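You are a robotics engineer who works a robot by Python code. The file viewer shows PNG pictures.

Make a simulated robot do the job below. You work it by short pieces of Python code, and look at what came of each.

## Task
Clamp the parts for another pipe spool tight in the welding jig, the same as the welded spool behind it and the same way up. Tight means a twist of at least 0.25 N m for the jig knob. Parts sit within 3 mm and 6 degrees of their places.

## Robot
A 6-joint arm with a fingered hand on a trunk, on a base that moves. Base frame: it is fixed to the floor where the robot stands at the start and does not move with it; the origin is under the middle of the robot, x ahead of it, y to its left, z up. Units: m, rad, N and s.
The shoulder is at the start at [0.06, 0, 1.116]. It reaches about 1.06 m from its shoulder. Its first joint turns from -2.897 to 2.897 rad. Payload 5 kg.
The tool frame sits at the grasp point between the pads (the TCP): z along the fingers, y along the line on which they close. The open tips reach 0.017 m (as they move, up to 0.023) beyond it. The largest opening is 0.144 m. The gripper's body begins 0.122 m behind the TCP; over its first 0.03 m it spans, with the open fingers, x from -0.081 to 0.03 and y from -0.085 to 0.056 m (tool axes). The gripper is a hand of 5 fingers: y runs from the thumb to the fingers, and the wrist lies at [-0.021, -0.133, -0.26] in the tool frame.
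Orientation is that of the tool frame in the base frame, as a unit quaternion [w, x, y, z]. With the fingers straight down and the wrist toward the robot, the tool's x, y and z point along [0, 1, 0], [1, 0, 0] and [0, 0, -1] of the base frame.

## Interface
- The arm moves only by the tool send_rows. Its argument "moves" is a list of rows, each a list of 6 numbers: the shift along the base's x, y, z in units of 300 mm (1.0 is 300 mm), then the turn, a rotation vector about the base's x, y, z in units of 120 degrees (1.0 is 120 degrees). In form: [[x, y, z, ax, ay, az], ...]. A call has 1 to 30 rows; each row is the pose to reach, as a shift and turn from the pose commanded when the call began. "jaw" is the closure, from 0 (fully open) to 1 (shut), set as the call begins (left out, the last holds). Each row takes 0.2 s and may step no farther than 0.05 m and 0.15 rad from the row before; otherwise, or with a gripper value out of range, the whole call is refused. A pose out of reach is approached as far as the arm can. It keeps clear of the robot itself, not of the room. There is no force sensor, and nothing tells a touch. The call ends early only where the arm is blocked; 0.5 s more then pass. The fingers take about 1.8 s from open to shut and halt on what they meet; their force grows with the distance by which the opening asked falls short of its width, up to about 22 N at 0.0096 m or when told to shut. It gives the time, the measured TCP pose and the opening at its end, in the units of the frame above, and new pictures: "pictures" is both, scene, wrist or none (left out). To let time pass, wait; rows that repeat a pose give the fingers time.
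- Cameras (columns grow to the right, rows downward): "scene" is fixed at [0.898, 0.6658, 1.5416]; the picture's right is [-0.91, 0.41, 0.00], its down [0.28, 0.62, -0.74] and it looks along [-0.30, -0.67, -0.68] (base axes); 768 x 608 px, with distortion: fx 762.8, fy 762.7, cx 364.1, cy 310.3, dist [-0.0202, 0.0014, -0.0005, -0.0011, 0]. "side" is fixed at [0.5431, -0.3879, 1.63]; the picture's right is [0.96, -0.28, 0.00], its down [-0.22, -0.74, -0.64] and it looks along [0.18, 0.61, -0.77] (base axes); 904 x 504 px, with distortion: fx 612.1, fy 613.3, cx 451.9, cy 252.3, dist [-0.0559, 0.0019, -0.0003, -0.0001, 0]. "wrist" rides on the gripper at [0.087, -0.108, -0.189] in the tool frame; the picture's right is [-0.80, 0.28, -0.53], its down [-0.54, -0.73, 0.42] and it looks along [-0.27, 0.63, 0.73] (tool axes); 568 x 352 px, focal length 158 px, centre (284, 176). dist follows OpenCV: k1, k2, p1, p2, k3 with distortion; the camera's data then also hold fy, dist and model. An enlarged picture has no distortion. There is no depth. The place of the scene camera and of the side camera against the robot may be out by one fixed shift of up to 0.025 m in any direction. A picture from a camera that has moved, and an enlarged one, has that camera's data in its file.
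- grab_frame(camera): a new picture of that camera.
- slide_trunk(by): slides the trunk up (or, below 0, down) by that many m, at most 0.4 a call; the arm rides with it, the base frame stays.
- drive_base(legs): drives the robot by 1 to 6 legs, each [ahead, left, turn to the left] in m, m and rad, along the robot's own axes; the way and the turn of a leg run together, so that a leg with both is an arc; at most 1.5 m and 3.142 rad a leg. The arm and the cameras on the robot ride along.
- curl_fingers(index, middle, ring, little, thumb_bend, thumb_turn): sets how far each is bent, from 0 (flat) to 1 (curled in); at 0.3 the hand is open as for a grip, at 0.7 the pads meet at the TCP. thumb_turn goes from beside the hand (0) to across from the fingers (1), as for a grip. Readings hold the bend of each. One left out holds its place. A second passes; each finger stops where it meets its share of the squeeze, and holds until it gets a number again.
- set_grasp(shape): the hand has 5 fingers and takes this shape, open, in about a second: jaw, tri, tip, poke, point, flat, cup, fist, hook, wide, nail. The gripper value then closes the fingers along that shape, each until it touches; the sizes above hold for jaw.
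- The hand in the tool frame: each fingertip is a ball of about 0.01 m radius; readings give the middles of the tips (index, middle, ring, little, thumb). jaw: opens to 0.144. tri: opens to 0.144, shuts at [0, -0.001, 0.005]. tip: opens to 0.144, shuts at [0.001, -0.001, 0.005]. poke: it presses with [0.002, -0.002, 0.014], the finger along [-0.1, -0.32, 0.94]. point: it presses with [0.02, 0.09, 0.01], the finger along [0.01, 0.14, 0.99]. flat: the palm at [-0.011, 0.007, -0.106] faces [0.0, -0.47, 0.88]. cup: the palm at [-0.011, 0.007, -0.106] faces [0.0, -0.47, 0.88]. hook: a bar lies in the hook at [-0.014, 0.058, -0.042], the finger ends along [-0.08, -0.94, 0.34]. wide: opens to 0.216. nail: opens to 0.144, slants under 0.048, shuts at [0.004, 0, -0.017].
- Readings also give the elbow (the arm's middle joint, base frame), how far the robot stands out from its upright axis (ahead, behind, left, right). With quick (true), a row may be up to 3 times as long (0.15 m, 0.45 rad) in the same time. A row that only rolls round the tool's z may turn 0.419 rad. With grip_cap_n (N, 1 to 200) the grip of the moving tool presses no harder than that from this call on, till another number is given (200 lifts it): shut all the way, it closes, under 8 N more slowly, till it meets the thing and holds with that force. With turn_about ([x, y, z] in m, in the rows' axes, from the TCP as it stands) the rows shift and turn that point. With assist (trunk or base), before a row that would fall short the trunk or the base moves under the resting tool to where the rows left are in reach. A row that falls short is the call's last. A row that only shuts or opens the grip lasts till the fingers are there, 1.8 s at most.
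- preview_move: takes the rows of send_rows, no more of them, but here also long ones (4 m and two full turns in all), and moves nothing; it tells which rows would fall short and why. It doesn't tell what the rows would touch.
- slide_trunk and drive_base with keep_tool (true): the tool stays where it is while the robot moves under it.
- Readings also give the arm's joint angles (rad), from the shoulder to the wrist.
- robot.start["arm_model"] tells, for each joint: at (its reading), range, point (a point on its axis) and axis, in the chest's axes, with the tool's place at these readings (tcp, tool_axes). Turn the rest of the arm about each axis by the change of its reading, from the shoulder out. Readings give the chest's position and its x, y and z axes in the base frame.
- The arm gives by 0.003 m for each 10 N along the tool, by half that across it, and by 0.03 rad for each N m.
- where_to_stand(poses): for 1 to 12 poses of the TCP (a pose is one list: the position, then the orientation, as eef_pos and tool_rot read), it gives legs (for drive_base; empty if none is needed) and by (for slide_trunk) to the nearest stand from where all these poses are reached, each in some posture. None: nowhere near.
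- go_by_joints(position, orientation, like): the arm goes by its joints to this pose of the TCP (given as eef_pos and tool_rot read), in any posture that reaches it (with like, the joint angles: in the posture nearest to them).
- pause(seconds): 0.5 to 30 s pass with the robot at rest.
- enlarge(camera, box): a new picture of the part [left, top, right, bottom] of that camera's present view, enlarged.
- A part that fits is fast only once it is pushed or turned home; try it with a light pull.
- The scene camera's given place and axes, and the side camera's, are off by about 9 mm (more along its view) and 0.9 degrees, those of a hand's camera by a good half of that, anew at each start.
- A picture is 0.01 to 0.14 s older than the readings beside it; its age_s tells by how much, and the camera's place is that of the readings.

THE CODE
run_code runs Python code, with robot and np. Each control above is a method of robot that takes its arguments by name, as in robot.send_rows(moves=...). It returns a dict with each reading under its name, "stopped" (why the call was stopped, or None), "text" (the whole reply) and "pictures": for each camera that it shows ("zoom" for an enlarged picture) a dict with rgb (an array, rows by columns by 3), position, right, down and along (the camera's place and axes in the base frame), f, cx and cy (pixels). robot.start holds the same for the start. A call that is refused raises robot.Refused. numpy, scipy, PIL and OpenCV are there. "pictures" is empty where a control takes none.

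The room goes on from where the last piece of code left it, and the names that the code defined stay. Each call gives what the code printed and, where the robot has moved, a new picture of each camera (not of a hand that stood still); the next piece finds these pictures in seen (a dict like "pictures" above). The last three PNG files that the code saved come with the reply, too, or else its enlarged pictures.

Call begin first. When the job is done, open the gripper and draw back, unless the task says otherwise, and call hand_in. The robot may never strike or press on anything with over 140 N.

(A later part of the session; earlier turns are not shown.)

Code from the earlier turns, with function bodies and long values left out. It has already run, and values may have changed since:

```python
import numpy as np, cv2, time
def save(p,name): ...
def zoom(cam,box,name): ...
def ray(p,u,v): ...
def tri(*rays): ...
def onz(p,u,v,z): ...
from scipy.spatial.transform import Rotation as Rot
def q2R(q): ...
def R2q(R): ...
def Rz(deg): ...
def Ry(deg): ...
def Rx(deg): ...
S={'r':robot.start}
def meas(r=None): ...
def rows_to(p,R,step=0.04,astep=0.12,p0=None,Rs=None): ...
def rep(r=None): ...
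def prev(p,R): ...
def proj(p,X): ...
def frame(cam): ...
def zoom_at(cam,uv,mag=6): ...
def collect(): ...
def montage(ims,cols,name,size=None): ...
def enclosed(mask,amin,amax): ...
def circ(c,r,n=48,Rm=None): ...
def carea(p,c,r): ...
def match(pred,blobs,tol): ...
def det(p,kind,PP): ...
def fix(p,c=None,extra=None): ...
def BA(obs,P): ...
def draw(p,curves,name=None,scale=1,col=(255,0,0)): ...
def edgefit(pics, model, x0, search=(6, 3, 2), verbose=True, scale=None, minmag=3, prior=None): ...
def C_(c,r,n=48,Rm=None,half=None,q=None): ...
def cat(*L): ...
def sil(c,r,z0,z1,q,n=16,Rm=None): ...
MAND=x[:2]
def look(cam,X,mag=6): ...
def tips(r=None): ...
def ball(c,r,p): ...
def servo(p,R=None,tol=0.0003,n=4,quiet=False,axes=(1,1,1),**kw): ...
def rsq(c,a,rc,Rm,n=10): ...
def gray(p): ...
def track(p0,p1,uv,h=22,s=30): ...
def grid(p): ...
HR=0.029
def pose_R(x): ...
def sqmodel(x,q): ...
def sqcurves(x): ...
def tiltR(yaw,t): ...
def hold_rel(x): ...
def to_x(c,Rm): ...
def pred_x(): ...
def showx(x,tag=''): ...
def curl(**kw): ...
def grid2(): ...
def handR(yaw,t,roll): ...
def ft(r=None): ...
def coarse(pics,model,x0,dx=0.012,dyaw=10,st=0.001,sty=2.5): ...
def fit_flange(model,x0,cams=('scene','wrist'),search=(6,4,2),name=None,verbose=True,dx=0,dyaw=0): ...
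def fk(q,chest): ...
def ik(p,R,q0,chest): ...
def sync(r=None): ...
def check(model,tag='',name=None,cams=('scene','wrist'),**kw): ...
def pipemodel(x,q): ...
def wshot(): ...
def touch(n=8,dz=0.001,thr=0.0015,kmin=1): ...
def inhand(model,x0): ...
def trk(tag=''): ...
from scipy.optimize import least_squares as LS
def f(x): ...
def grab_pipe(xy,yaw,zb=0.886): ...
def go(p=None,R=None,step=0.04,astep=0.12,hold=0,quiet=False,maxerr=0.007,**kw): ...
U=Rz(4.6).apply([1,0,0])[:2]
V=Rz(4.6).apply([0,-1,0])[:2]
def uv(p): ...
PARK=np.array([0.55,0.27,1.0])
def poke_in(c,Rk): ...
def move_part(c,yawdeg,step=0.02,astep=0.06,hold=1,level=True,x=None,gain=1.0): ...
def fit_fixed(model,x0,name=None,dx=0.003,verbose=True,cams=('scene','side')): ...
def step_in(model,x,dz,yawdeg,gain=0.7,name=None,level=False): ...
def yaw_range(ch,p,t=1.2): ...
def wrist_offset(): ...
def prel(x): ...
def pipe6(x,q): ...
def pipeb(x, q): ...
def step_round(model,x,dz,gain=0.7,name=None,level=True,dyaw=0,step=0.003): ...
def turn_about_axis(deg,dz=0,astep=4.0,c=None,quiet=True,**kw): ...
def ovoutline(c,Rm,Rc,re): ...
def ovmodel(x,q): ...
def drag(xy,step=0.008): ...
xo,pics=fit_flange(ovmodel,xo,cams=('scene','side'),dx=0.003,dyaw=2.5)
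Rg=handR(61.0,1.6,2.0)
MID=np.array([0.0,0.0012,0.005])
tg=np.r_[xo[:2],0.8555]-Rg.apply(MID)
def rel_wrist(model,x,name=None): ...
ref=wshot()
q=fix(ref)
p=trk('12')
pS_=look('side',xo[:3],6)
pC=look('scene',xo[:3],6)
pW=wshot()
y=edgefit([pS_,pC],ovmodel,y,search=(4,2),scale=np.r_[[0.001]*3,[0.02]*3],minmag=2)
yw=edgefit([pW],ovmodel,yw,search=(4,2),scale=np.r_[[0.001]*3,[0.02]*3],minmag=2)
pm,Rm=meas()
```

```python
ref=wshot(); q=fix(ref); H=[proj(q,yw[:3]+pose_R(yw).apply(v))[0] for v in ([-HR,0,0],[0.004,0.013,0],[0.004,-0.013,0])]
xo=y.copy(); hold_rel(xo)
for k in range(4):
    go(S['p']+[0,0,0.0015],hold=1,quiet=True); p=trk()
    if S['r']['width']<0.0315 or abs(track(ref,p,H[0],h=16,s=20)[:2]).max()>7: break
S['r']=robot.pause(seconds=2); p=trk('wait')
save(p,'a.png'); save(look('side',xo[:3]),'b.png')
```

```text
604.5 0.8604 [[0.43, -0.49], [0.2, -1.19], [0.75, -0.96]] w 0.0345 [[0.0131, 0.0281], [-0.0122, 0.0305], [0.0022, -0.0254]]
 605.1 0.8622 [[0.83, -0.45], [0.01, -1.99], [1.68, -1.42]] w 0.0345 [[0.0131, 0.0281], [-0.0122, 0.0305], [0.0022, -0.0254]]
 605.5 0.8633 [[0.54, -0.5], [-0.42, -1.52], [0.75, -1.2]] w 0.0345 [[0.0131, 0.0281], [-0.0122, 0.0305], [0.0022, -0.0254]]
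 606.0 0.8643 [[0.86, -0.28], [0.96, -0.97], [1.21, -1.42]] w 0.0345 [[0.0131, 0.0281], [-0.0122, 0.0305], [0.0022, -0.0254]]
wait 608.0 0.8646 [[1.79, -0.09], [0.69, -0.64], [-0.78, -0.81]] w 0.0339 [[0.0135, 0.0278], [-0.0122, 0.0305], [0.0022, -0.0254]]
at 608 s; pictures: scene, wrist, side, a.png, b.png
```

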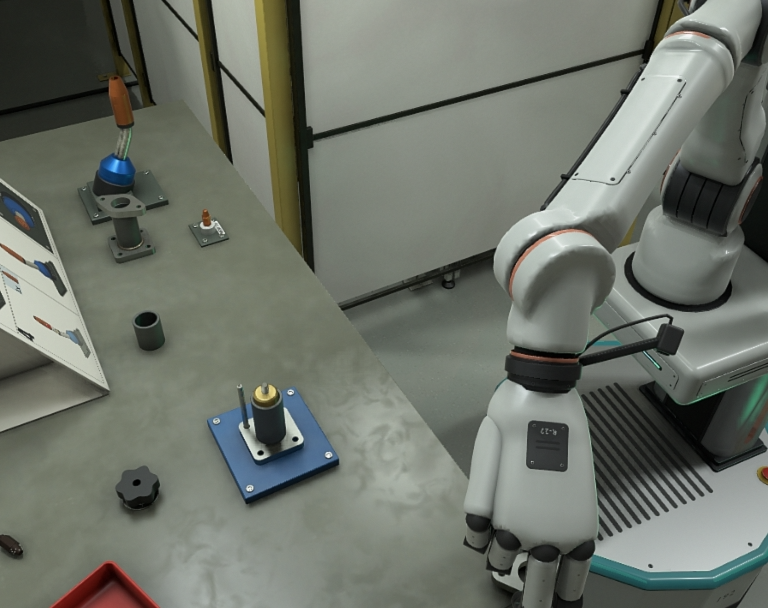

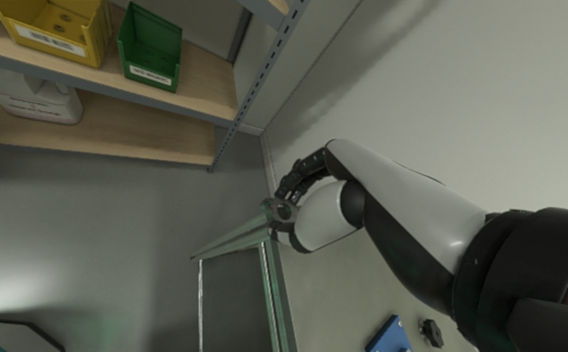

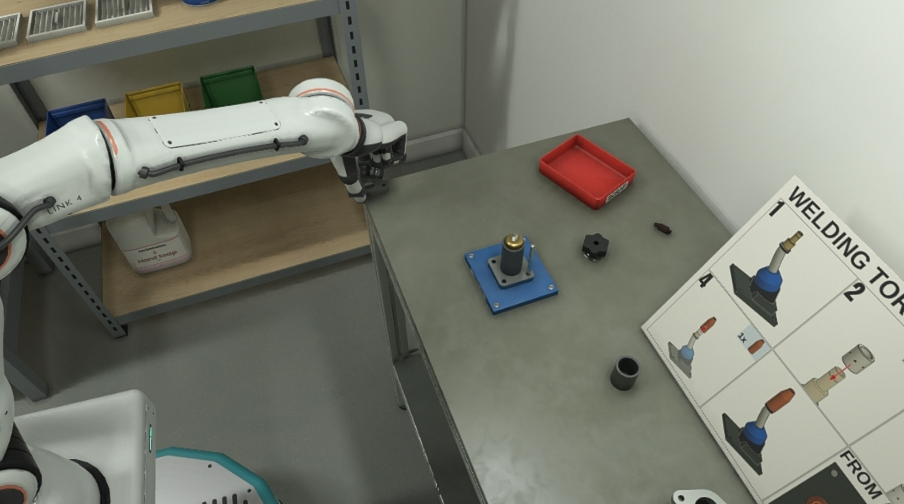

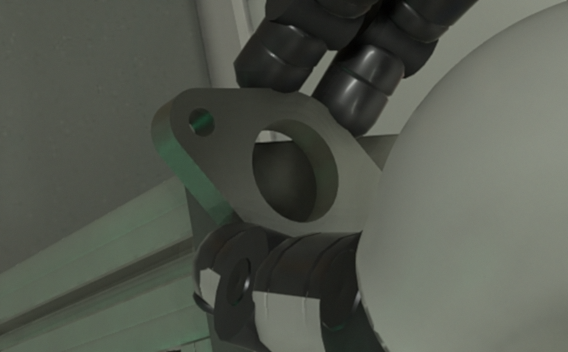

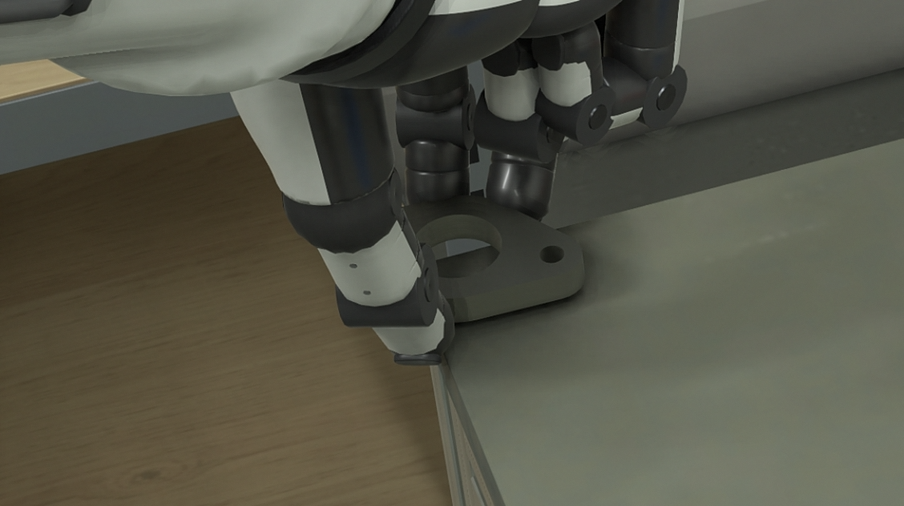

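```python
YO=-40.125
go(S['p']+[0,0,0.008],step=0.004,quiet=True); go(S['p']+[0.055,-0.06,0.002],step=0.008,hold=1,quiet=True); p=trk()
print(prev([0.798,0.149,0.98],Rz(-16.3)*S['R']).split('\n')[0])
if S['r']['width']>0.032:
    move_part([0.72,0.26,0.972],YO,step=0.015); p=trk('up')
    move_part([*MAND,0.972],YO,step=0.015); p=trk('over')
    xo,pics=fit_fixed(ovmodel,pred_x(),name='a.png',dx=0.004); showx(xo); print((xo[:2]-MAND)*1000); hold_rel(xo); print(S['rel'][0])
```

```text
611.3 0.8744 [[3.79, -1.06], [0.82, -1.74], [-1.18, -2.13]] w 0.0329 [[0.0135, 0.0278], [-0.0127, 0.0312], [0.0025, -0.0253]]
every row is in reach
up 614.3 0.9754 [[4.21, -1.38], [-1.3, -3.63], [20.0, -6.33]] w 0.0329 [[0.0135, 0.0278], [-0.0127, 0.0312], [0.0025, -0.0253]]
over 616.7 0.9743 [[5.04, 2.89], [-1.01, -3.13], [20.0, -4.04]] w 0.0333 [[0.0125, 0.0285], [-0.012, 0.0306], [0.0011, -0.0266]]
  fit n 76 med 0.79 inl 0.55
 [0.7987 0.1437 0.9696] yaw,tilt [-36.84  -3.27  -2.32] w 0.0333
[ 0.2988 -4.9983]
[-0.0032 -0.0007  0.0047]
at 617 s; pictures: scene, wrist, side, a.png
```

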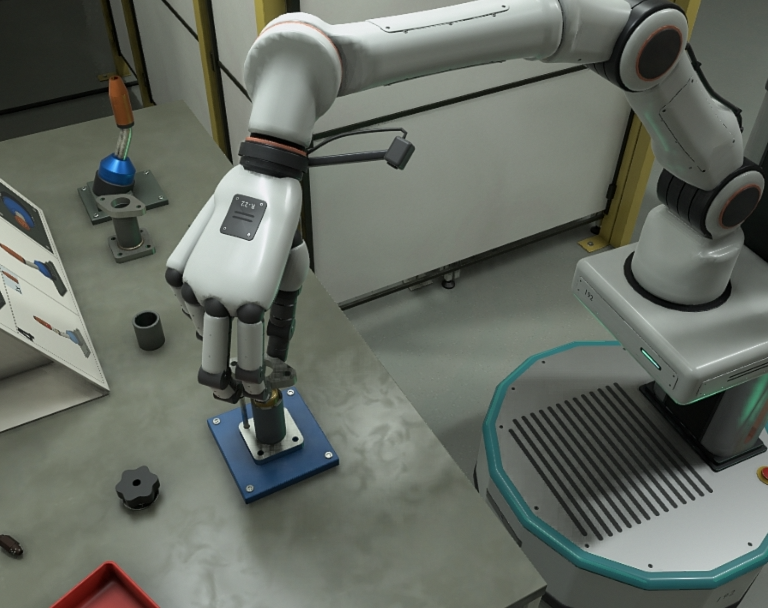

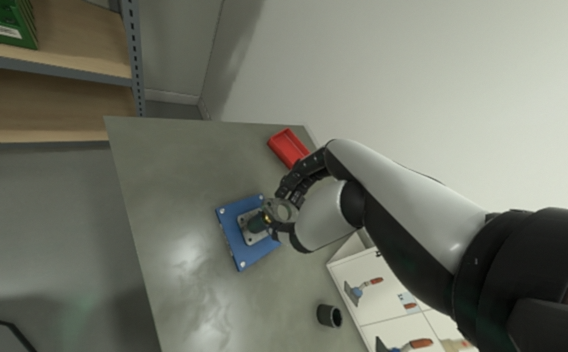

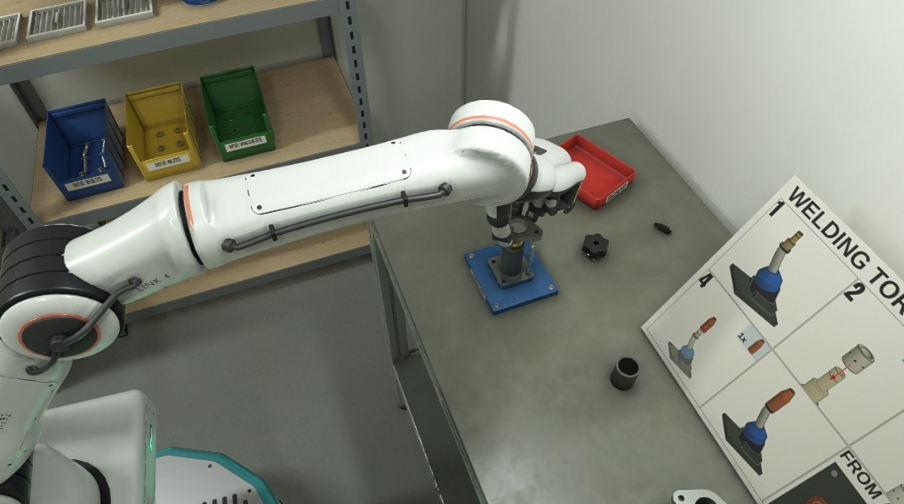

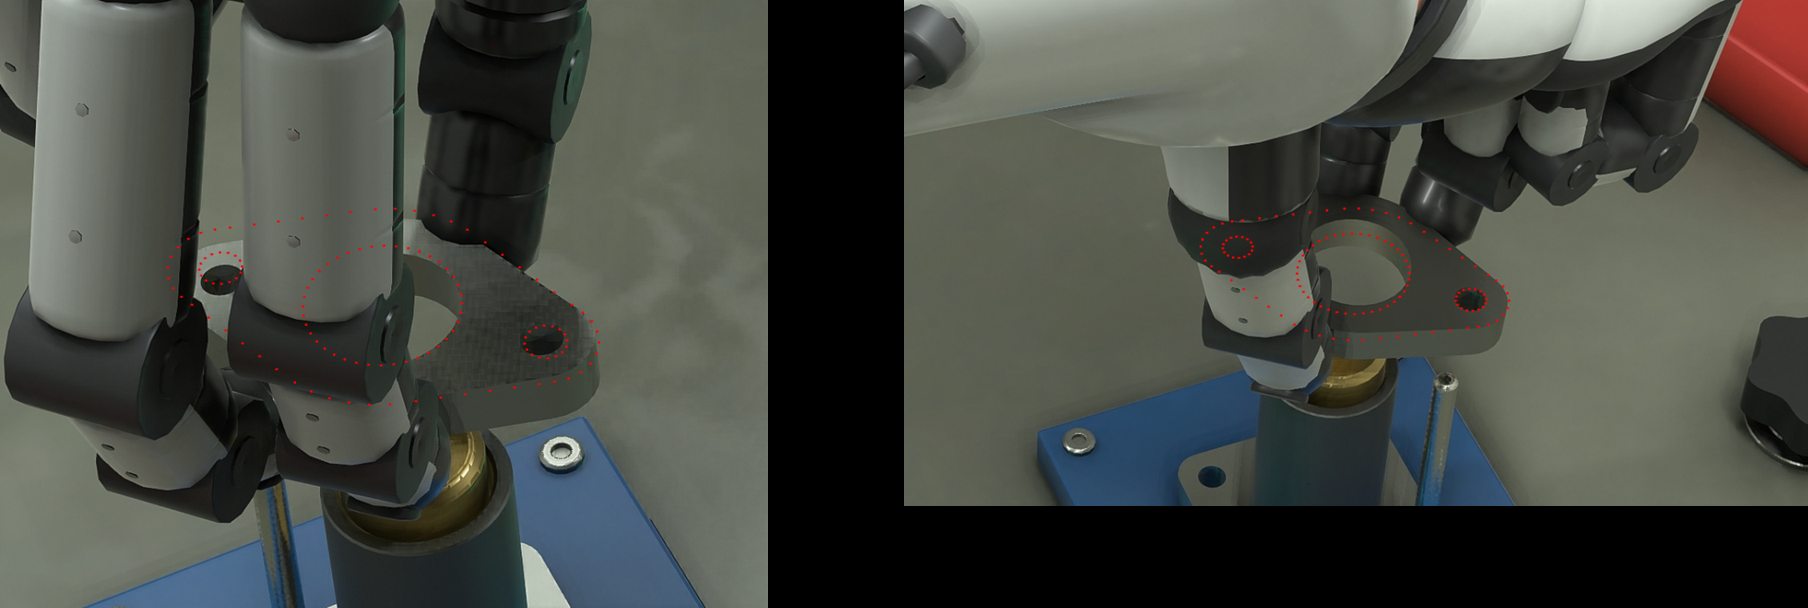

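```python
qa,qb=fix(pics[0]),fix(pics[1])
def f(x):
    Rm=pose_R(x); h1=x[:3]+Rm.apply([HR,0,0]); h2=x[:3]-Rm.apply([HR,0,0])
    return np.r_[proj(qa,h1)[0]-(222,279),proj(qa,h2)[0]-(542,343),proj(qb,h1)[0]-(566,300),0.3*(proj(qb,x[:3])[0]-(449,263)),x[4:]*20]
s=LS(f,xo,x_scale=[.001]*3+[.02]*3); showx(s.x)
SC6=np.r_[[0.001]*3,[0.02]*3]
xo=edgefit(pics,ovmodel,s.x,search=(5,3,2),scale=SC6,minmag=2); showx(xo); print((xo[:2]-MAND)*1000); hold_rel(xo); print(S['rel'][0])
montage([draw(p,[ovmodel(xo,None)[0]]) for p in pics],2,'a.png')
pW=wshot(); yw=coarse([pW],ovmodel,xo,0.004,2.5,st=0.0005); yw=edgefit([pW],ovmodel,yw,search=(4,2),scale=SC6,minmag=2); showx(yw); draw(pW,[ovmodel(yw,None)[0]],'b.png'); pm,Rm=meas(); print(Rm.inv().apply(yw[:3]-pm))
```

```text
[0.7996 0.1456 0.9703] yaw,tilt [-38.73   0.43   0.54] w 0.0333
  fit n 162 med 0.42 inl 0.83
 [0.7997 0.1459 0.971 ] yaw,tilt [-38.71   1.89   0.79] w 0.0333
[ 1.2411 -2.7892]
[-0.0023  0.0016  0.0034]
  fit n 85 med 0.22 inl 0.95
 [0.7986 0.1462 0.9715] yaw,tilt [-38.57   2.27   0.75] w 0.0333
[-0.0013  0.0011  0.0029]
at 617 s; pictures: a.png, b.png
```

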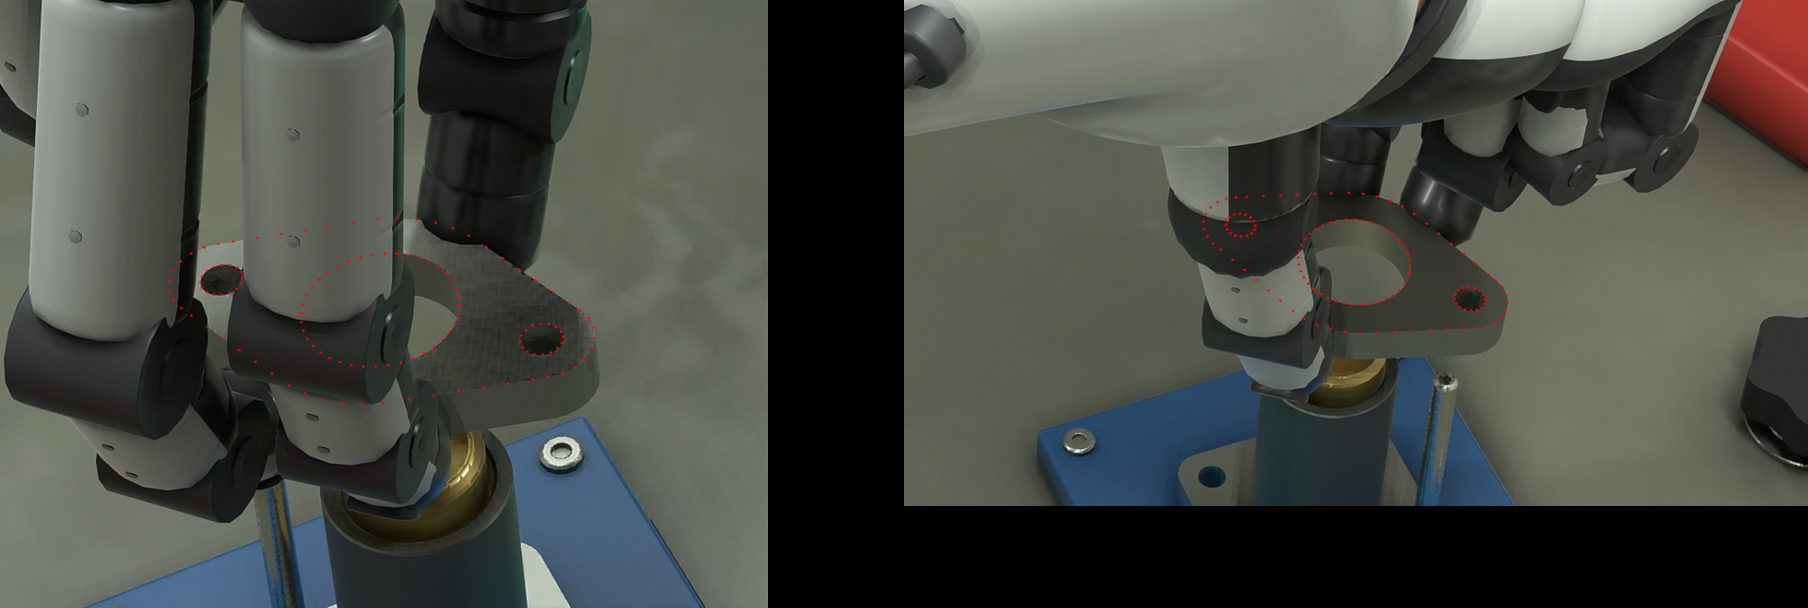

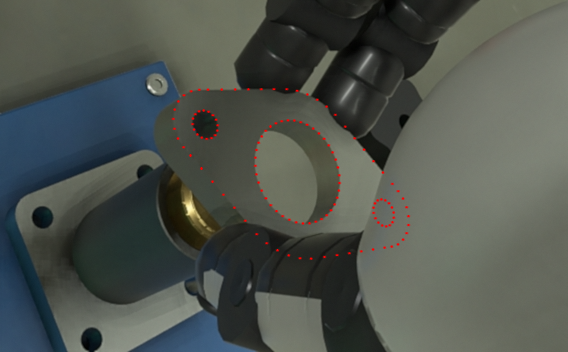

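```python
import inspect
move_part([*MAND,0.962],YO,x=xo,step=0.006)
x0=pred_x(); pics=[look(c,x0[:3],6) for c in ('scene','side')]
xo=edgefit(pics,ovmodel,x0,search=(5,3,2),scale=SC6,minmag=2); showx(xo); print((xo[:2]-MAND)*1000)
montage([draw(p,[ovmodel(xo,fix(p))[0]]) for p in pics],2,'a.png')
```

```text
fit n 152 med 0.46 inl 0.86
 [0.7983 0.1496 0.9613] yaw,tilt [-39.81   0.04  -0.09] w 0.0337
[-0.162   0.9632]
at 618 s; pictures: scene, wrist, side, a.png
```

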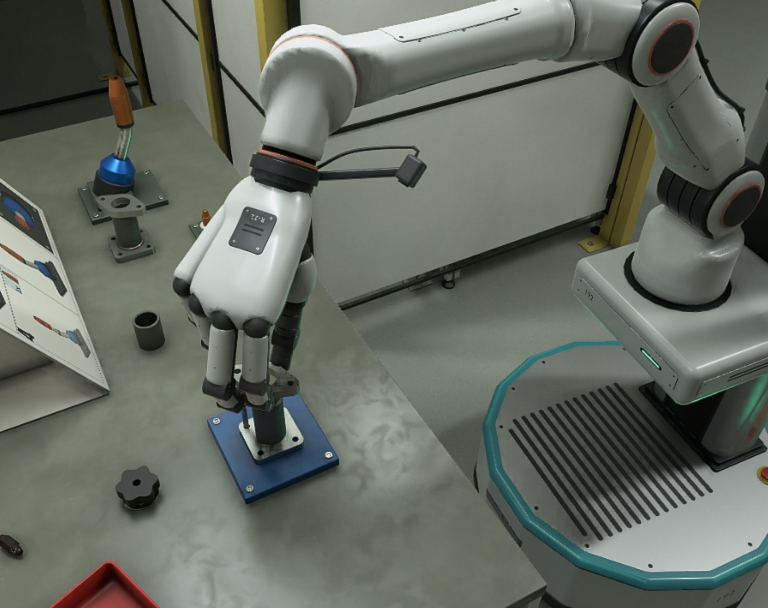

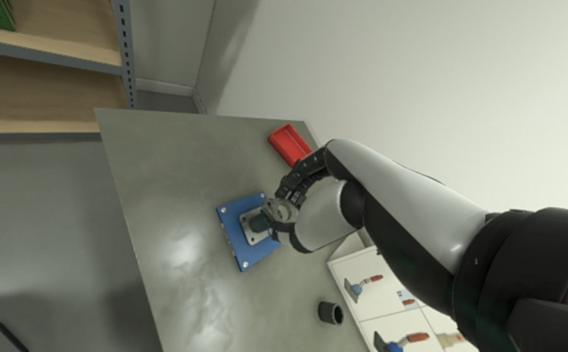

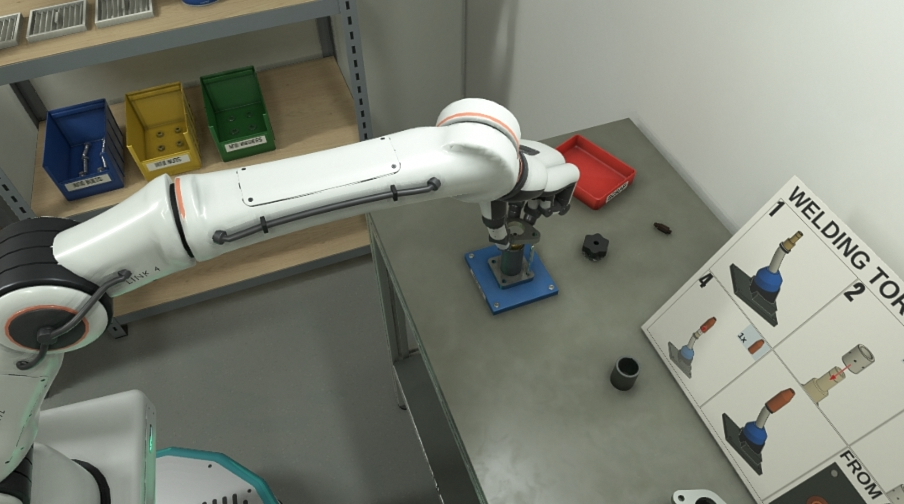

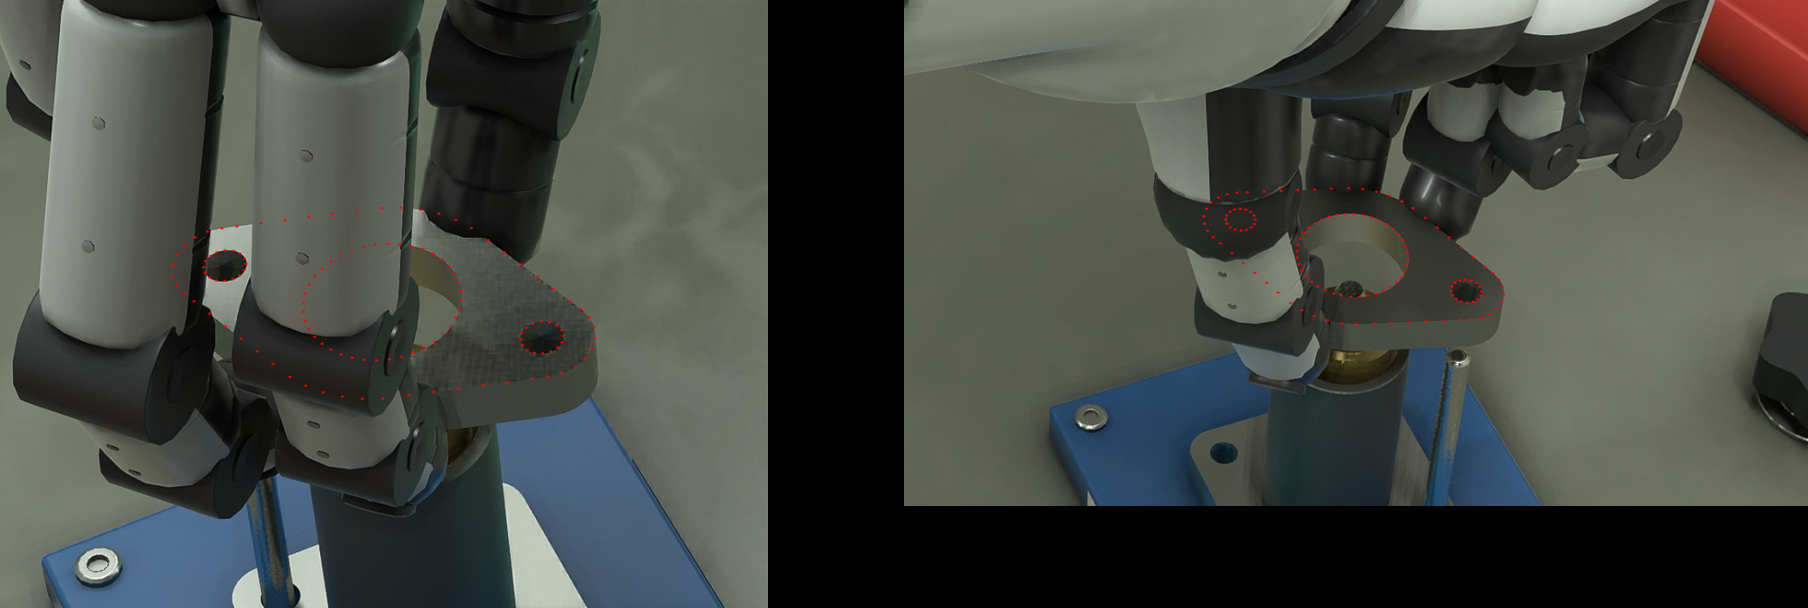

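```python
def step_ov(x,dz,gain=0.7,name=None,level=True):
    hold_rel(x)
    e=np.r_[(MAND-x[:2])*gain,-dz]; dy=(YO-np.rad2deg(x[3]))*gain
    dR=Rz(dy)
    if level: dR=dR*Rot.from_rotvec([-x[4]*gain,-x[5]*gain,0])
    pm,_=meas(); go(S['p']+e+dR.apply(pm-x[:3])-(pm-x[:3]),dR*S['R'],step=0.003,hold=1,quiet=True)
    x0=pred_x(); pics=[look(c,x0[:3],6) for c in ('scene','side')]
    x=edgefit(pics,ovmodel,x0,search=(8,5,3,2),scale=SC6,minmag=2); hold_rel(x)
    if name: montage([draw(p,[ovmodel(x,fix(p))[0]]) for p in pics],2,name)
    print('z %.4f'%x[2],'xy err',np.round((x[:2]-MAND)*1000,2),'yaw err %.2f'%(np.rad2deg(x[3])-YO),'tilt',np.round(np.rad2deg(x[4:]),1),'arm err',np.round((meas()[0]-S['p'])*1000,1),'rel',np.round(S['rel'][0]*1000,1),'w',S['r']['width'])
    return x
xo=step_ov(xo,0.007)
xo=step_ov(xo,0.004,name='a.png')
```

```text
fit n 159 med 0.43 inl 0.84
z 0.9544 xy err [-1.17 -0.65] yaw err -0.90 tilt [ 0.  -0.3] arm err [ 0.3 -1.5 -1. ] rel [-1.5  2.5  2.2] w 0.0337
  fit n 157 med 0.33 inl 0.87
z 0.9511 xy err [-0.32  0.29] yaw err -0.35 tilt [ 0.1 -0.4] arm err [ 0.8 -0.8 -0.3] rel [-1.2  2.   2.1] w 0.0337
at 619 s; pictures: scene, wrist, side, a.png
```

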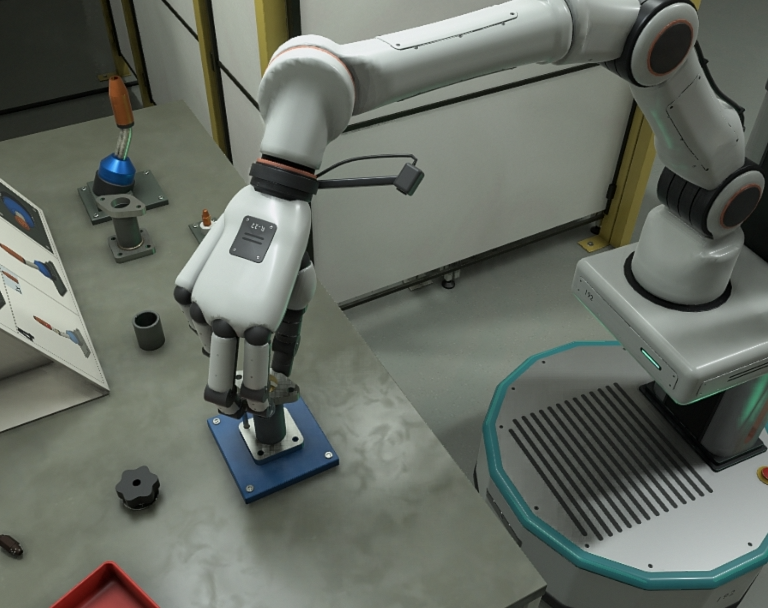

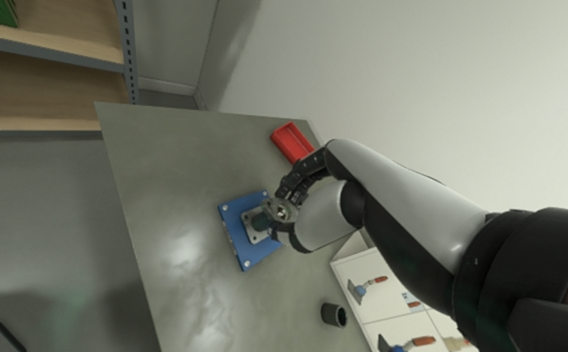

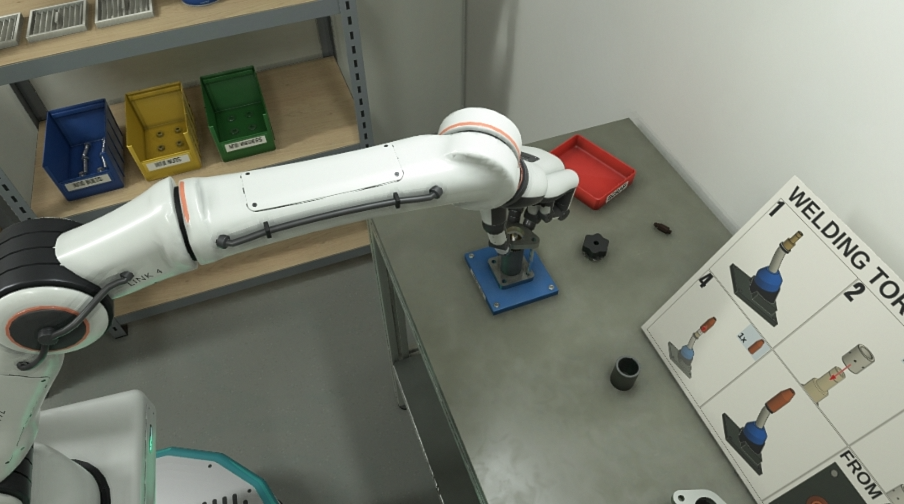

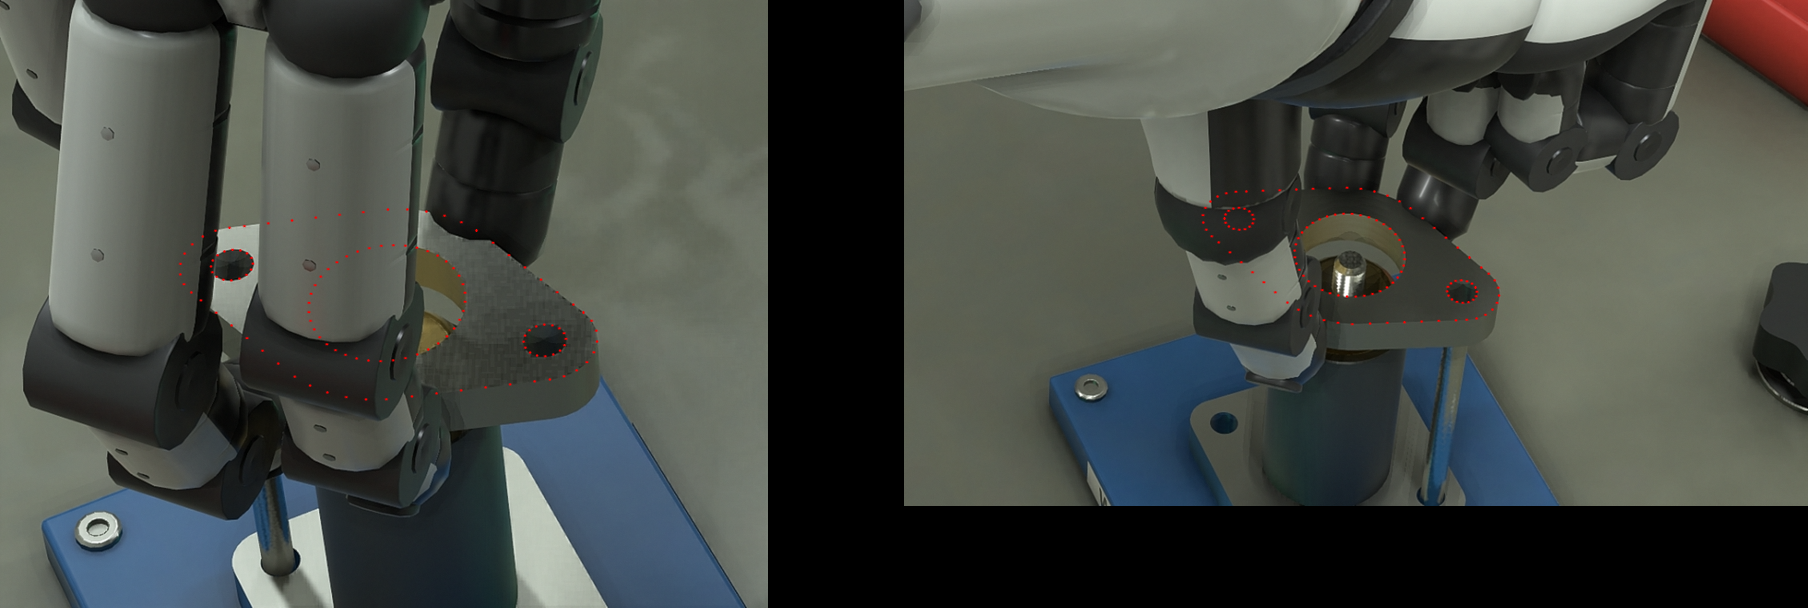

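```python
xo=step_ov(xo,0.002)
xo=step_ov(xo,0.002)
xo=step_ov(xo,0.002,name='a.png')
```

```text
fit n 161 med 0.38 inl 0.83
z 0.9491 xy err [-0.02  0.05] yaw err -0.14 tilt [0.1 0.1] arm err [ 0.3 -0.5  0.4] rel [-1.9  2.2  2.9] w 0.0337
  fit n 165 med 0.36 inl 0.82
z 0.9471 xy err [-0.06  0.02] yaw err -0.18 tilt [0.2 0. ] arm err [0.2 1.  0.5] rel [-3.   1.1  3. ] w 0.0337
  fit n 130 med 0.42 inl 0.68
z 0.9467 xy err [-1.04 -1.49] yaw err -0.71 tilt [-0.3 -0.4] arm err [-1.2 -0.7  0.4] rel [-3.1  1.6  1.3] w 0.0337
at 621 s; pictures: scene, wrist, side, a.png
```

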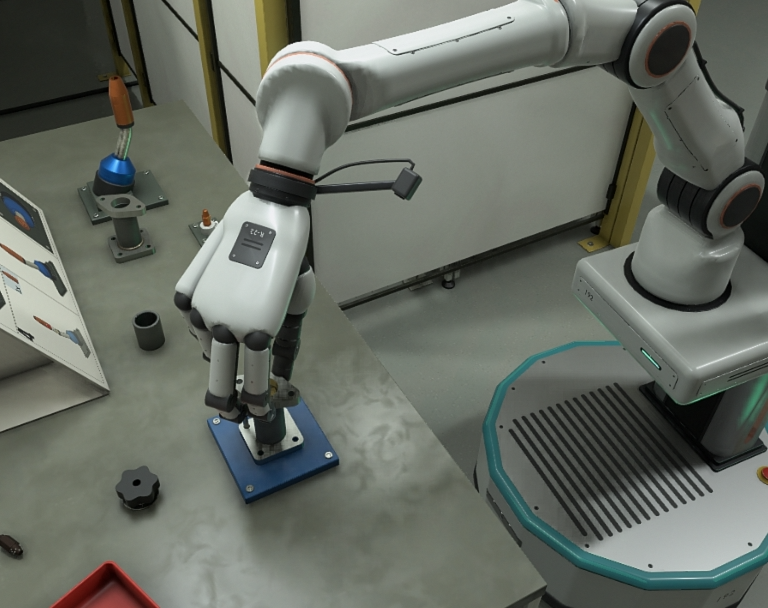

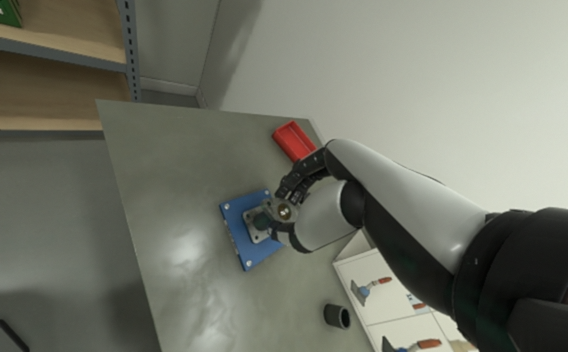

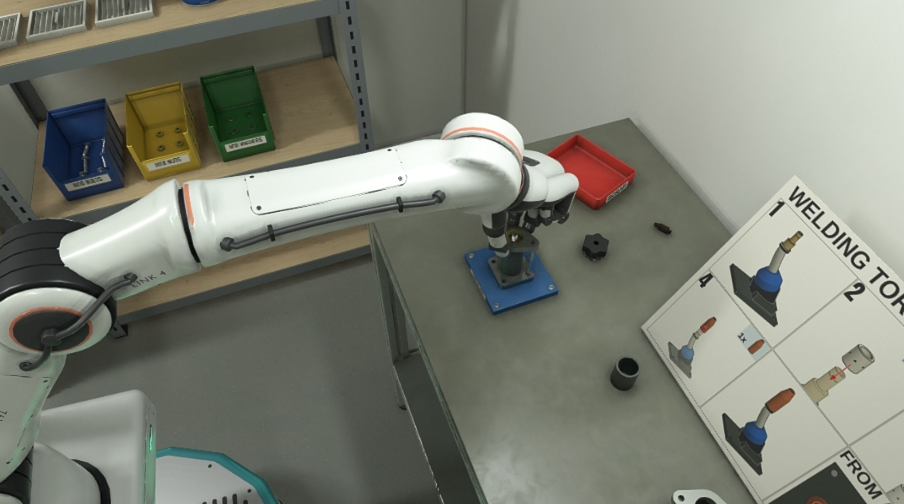

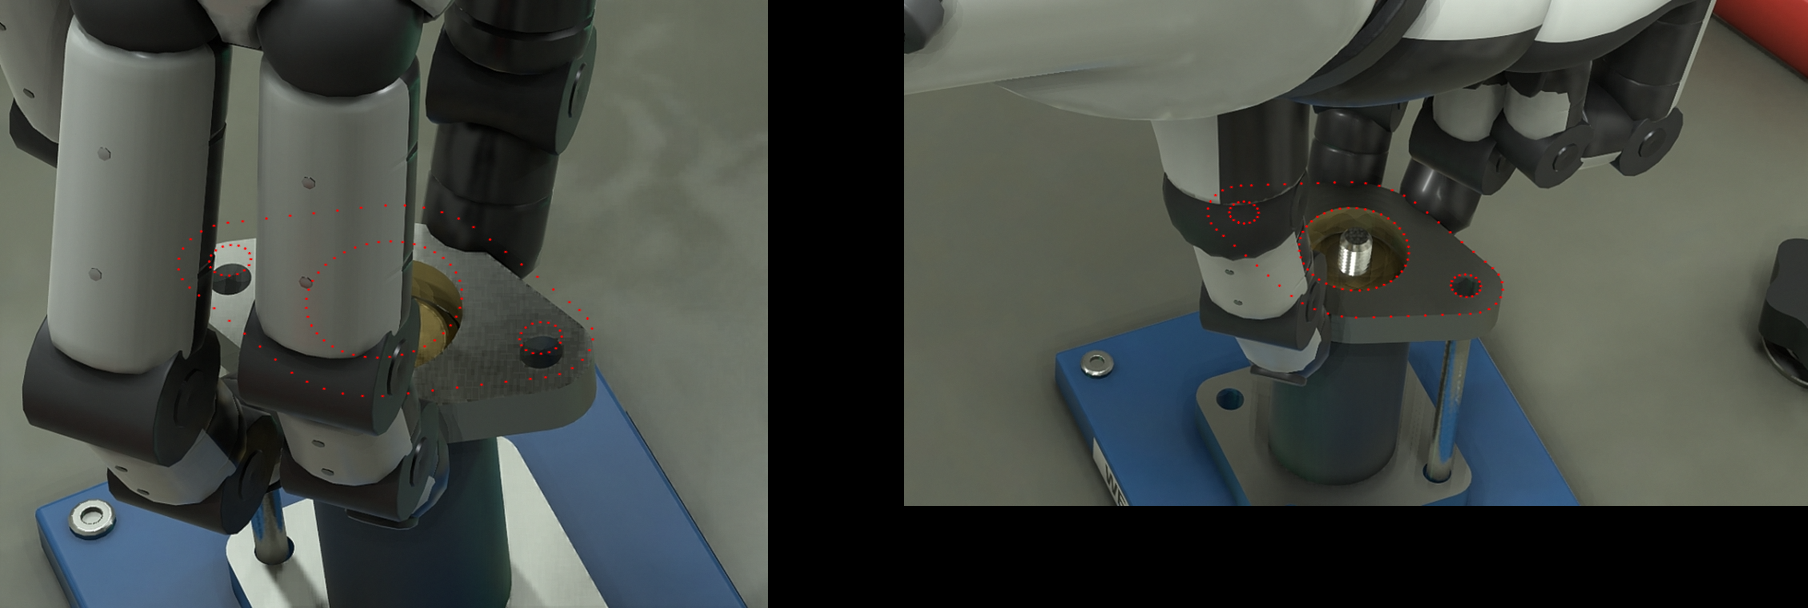

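```python
def fit_ov(z,name=None):
    x0=np.r_[MAND,z,np.deg2rad(YO),0,0]; pics=[look(c,x0[:3],6) for c in ('scene','side')]
    best=None
    x=edgefit(pics,ovmodel,x0,search=(8,5,3,2),scale=SC6,minmag=2); hold_rel(x)
    if name: montage([draw(p,[ovmodel(x,fix(p))[0]]) for p in pics],2,name)
    print('z %.4f'%x[2],'xy err',np.round((x[:2]-MAND)*1000,2),'yaw err %.2f'%(np.rad2deg(x[3])-YO),'tilt',np.round(np.rad2deg(x[4:]),1),'arm err',np.round((meas()[0]-S['p'])*1000,1),'rel',np.round(S['rel'][0]*1000,1),'w',S['r']['width'])
    return x
xo=fit_ov(0.945,'a.png')
```

```text
fit n 157 med 0.37 inl 0.89
z 0.9445 xy err [-0.32  0.24] yaw err -0.07 tilt [ 0.2 -0. ] arm err [-1.2 -0.7  0.4] rel [-2.3  3.3  3.5] w 0.0337
at 621 s; pictures: a.png
```

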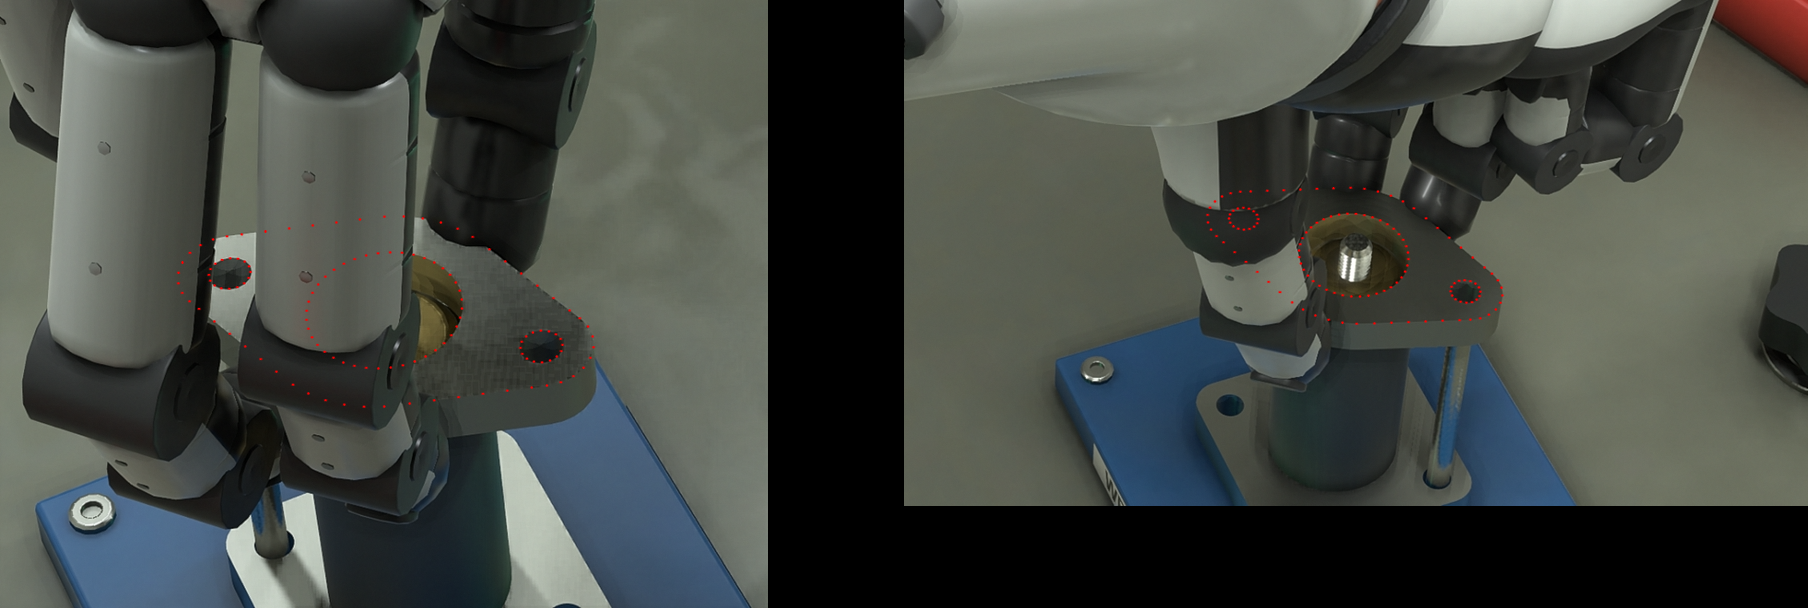

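```python
go(S['p']+[0.0002,-0.0001,-0.002],step=0.002,hold=1,quiet=True); xo=fit_ov(0.9425)
go(S['p']+[0,0,-0.0025],step=0.002,hold=1,quiet=True); xo=fit_ov(0.940,'a.png')
```

```text
fit n 162 med 0.37 inl 0.81
z 0.9425 xy err [0.09 0.3 ] yaw err -0.22 tilt [0.1 0.1] arm err [ 0.8  0.4 -0.2] rel [-1.7  1.3  2.8] w 0.0337
  fit n 164 med 0.35 inl 0.8
z 0.9401 xy err [0.53 0.12] yaw err -0.21 tilt [0.3 0. ] arm err [ 0.3  0.8 -0.5] rel [-2.8  1.6  2.4] w 0.0337
at 622 s; pictures: scene, wrist, side, a.png
```

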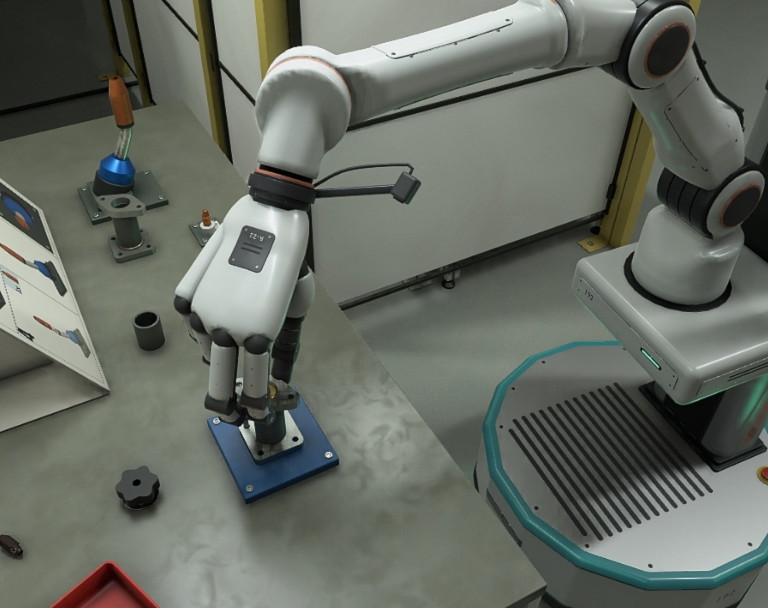

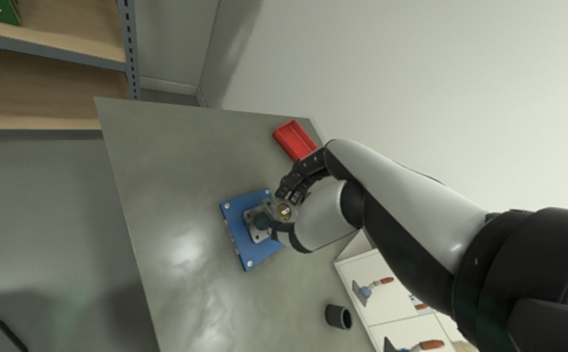

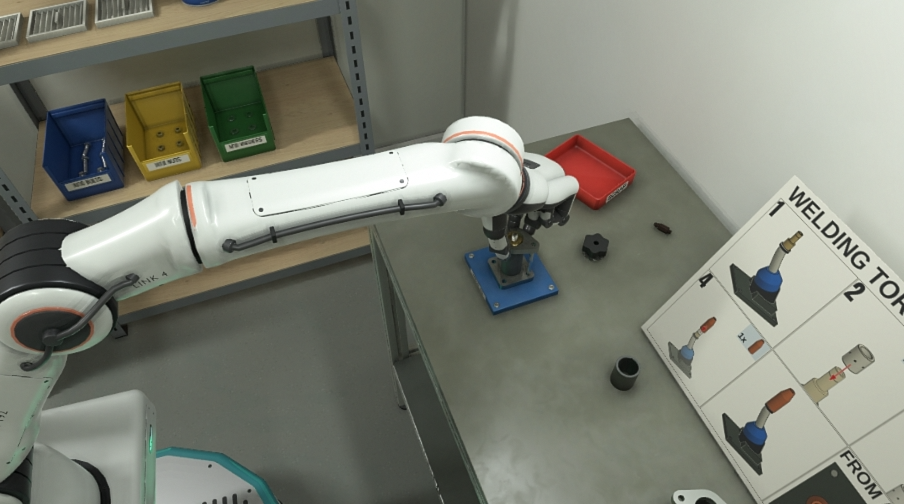

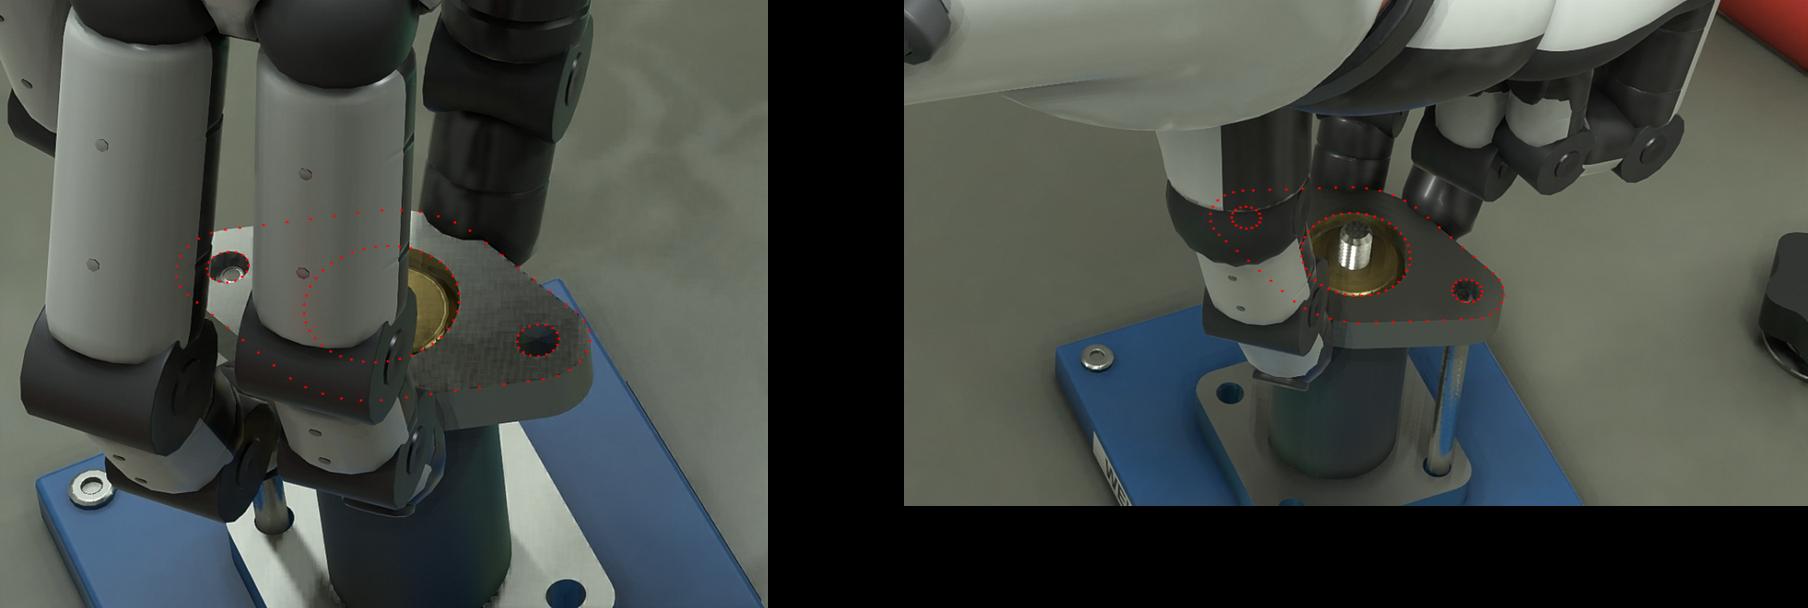

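```python
go(S['p'],hold=5,jaw=0.55,quiet=True); print(S['r']['width'])
go(S['p']+[0,0,0.05],step=0.012,quiet=True)
go(S['p']+[-0.03,0,0.07],step=0.03,hold=1)
xo=fit_ov(0.940,'a.png')
```

```text
0.0657
t 627.3 pos [0.7654 0.1498 1.0632] err mm [0.  0.9 0.3] rot err deg [ 0.13  0.16 -0.2 ] w 0.0657 stop None
  fit n 246 med 0.25 inl 0.96
z 0.9397 xy err [ 0.28 -0.11] yaw err -0.14 tilt [-0.1  0.1] arm err [0.  0.9 0.3] rel [-18.5  19.6 125.1] w 0.0657
at 627 s; pictures: scene, wrist, side, a.png
```

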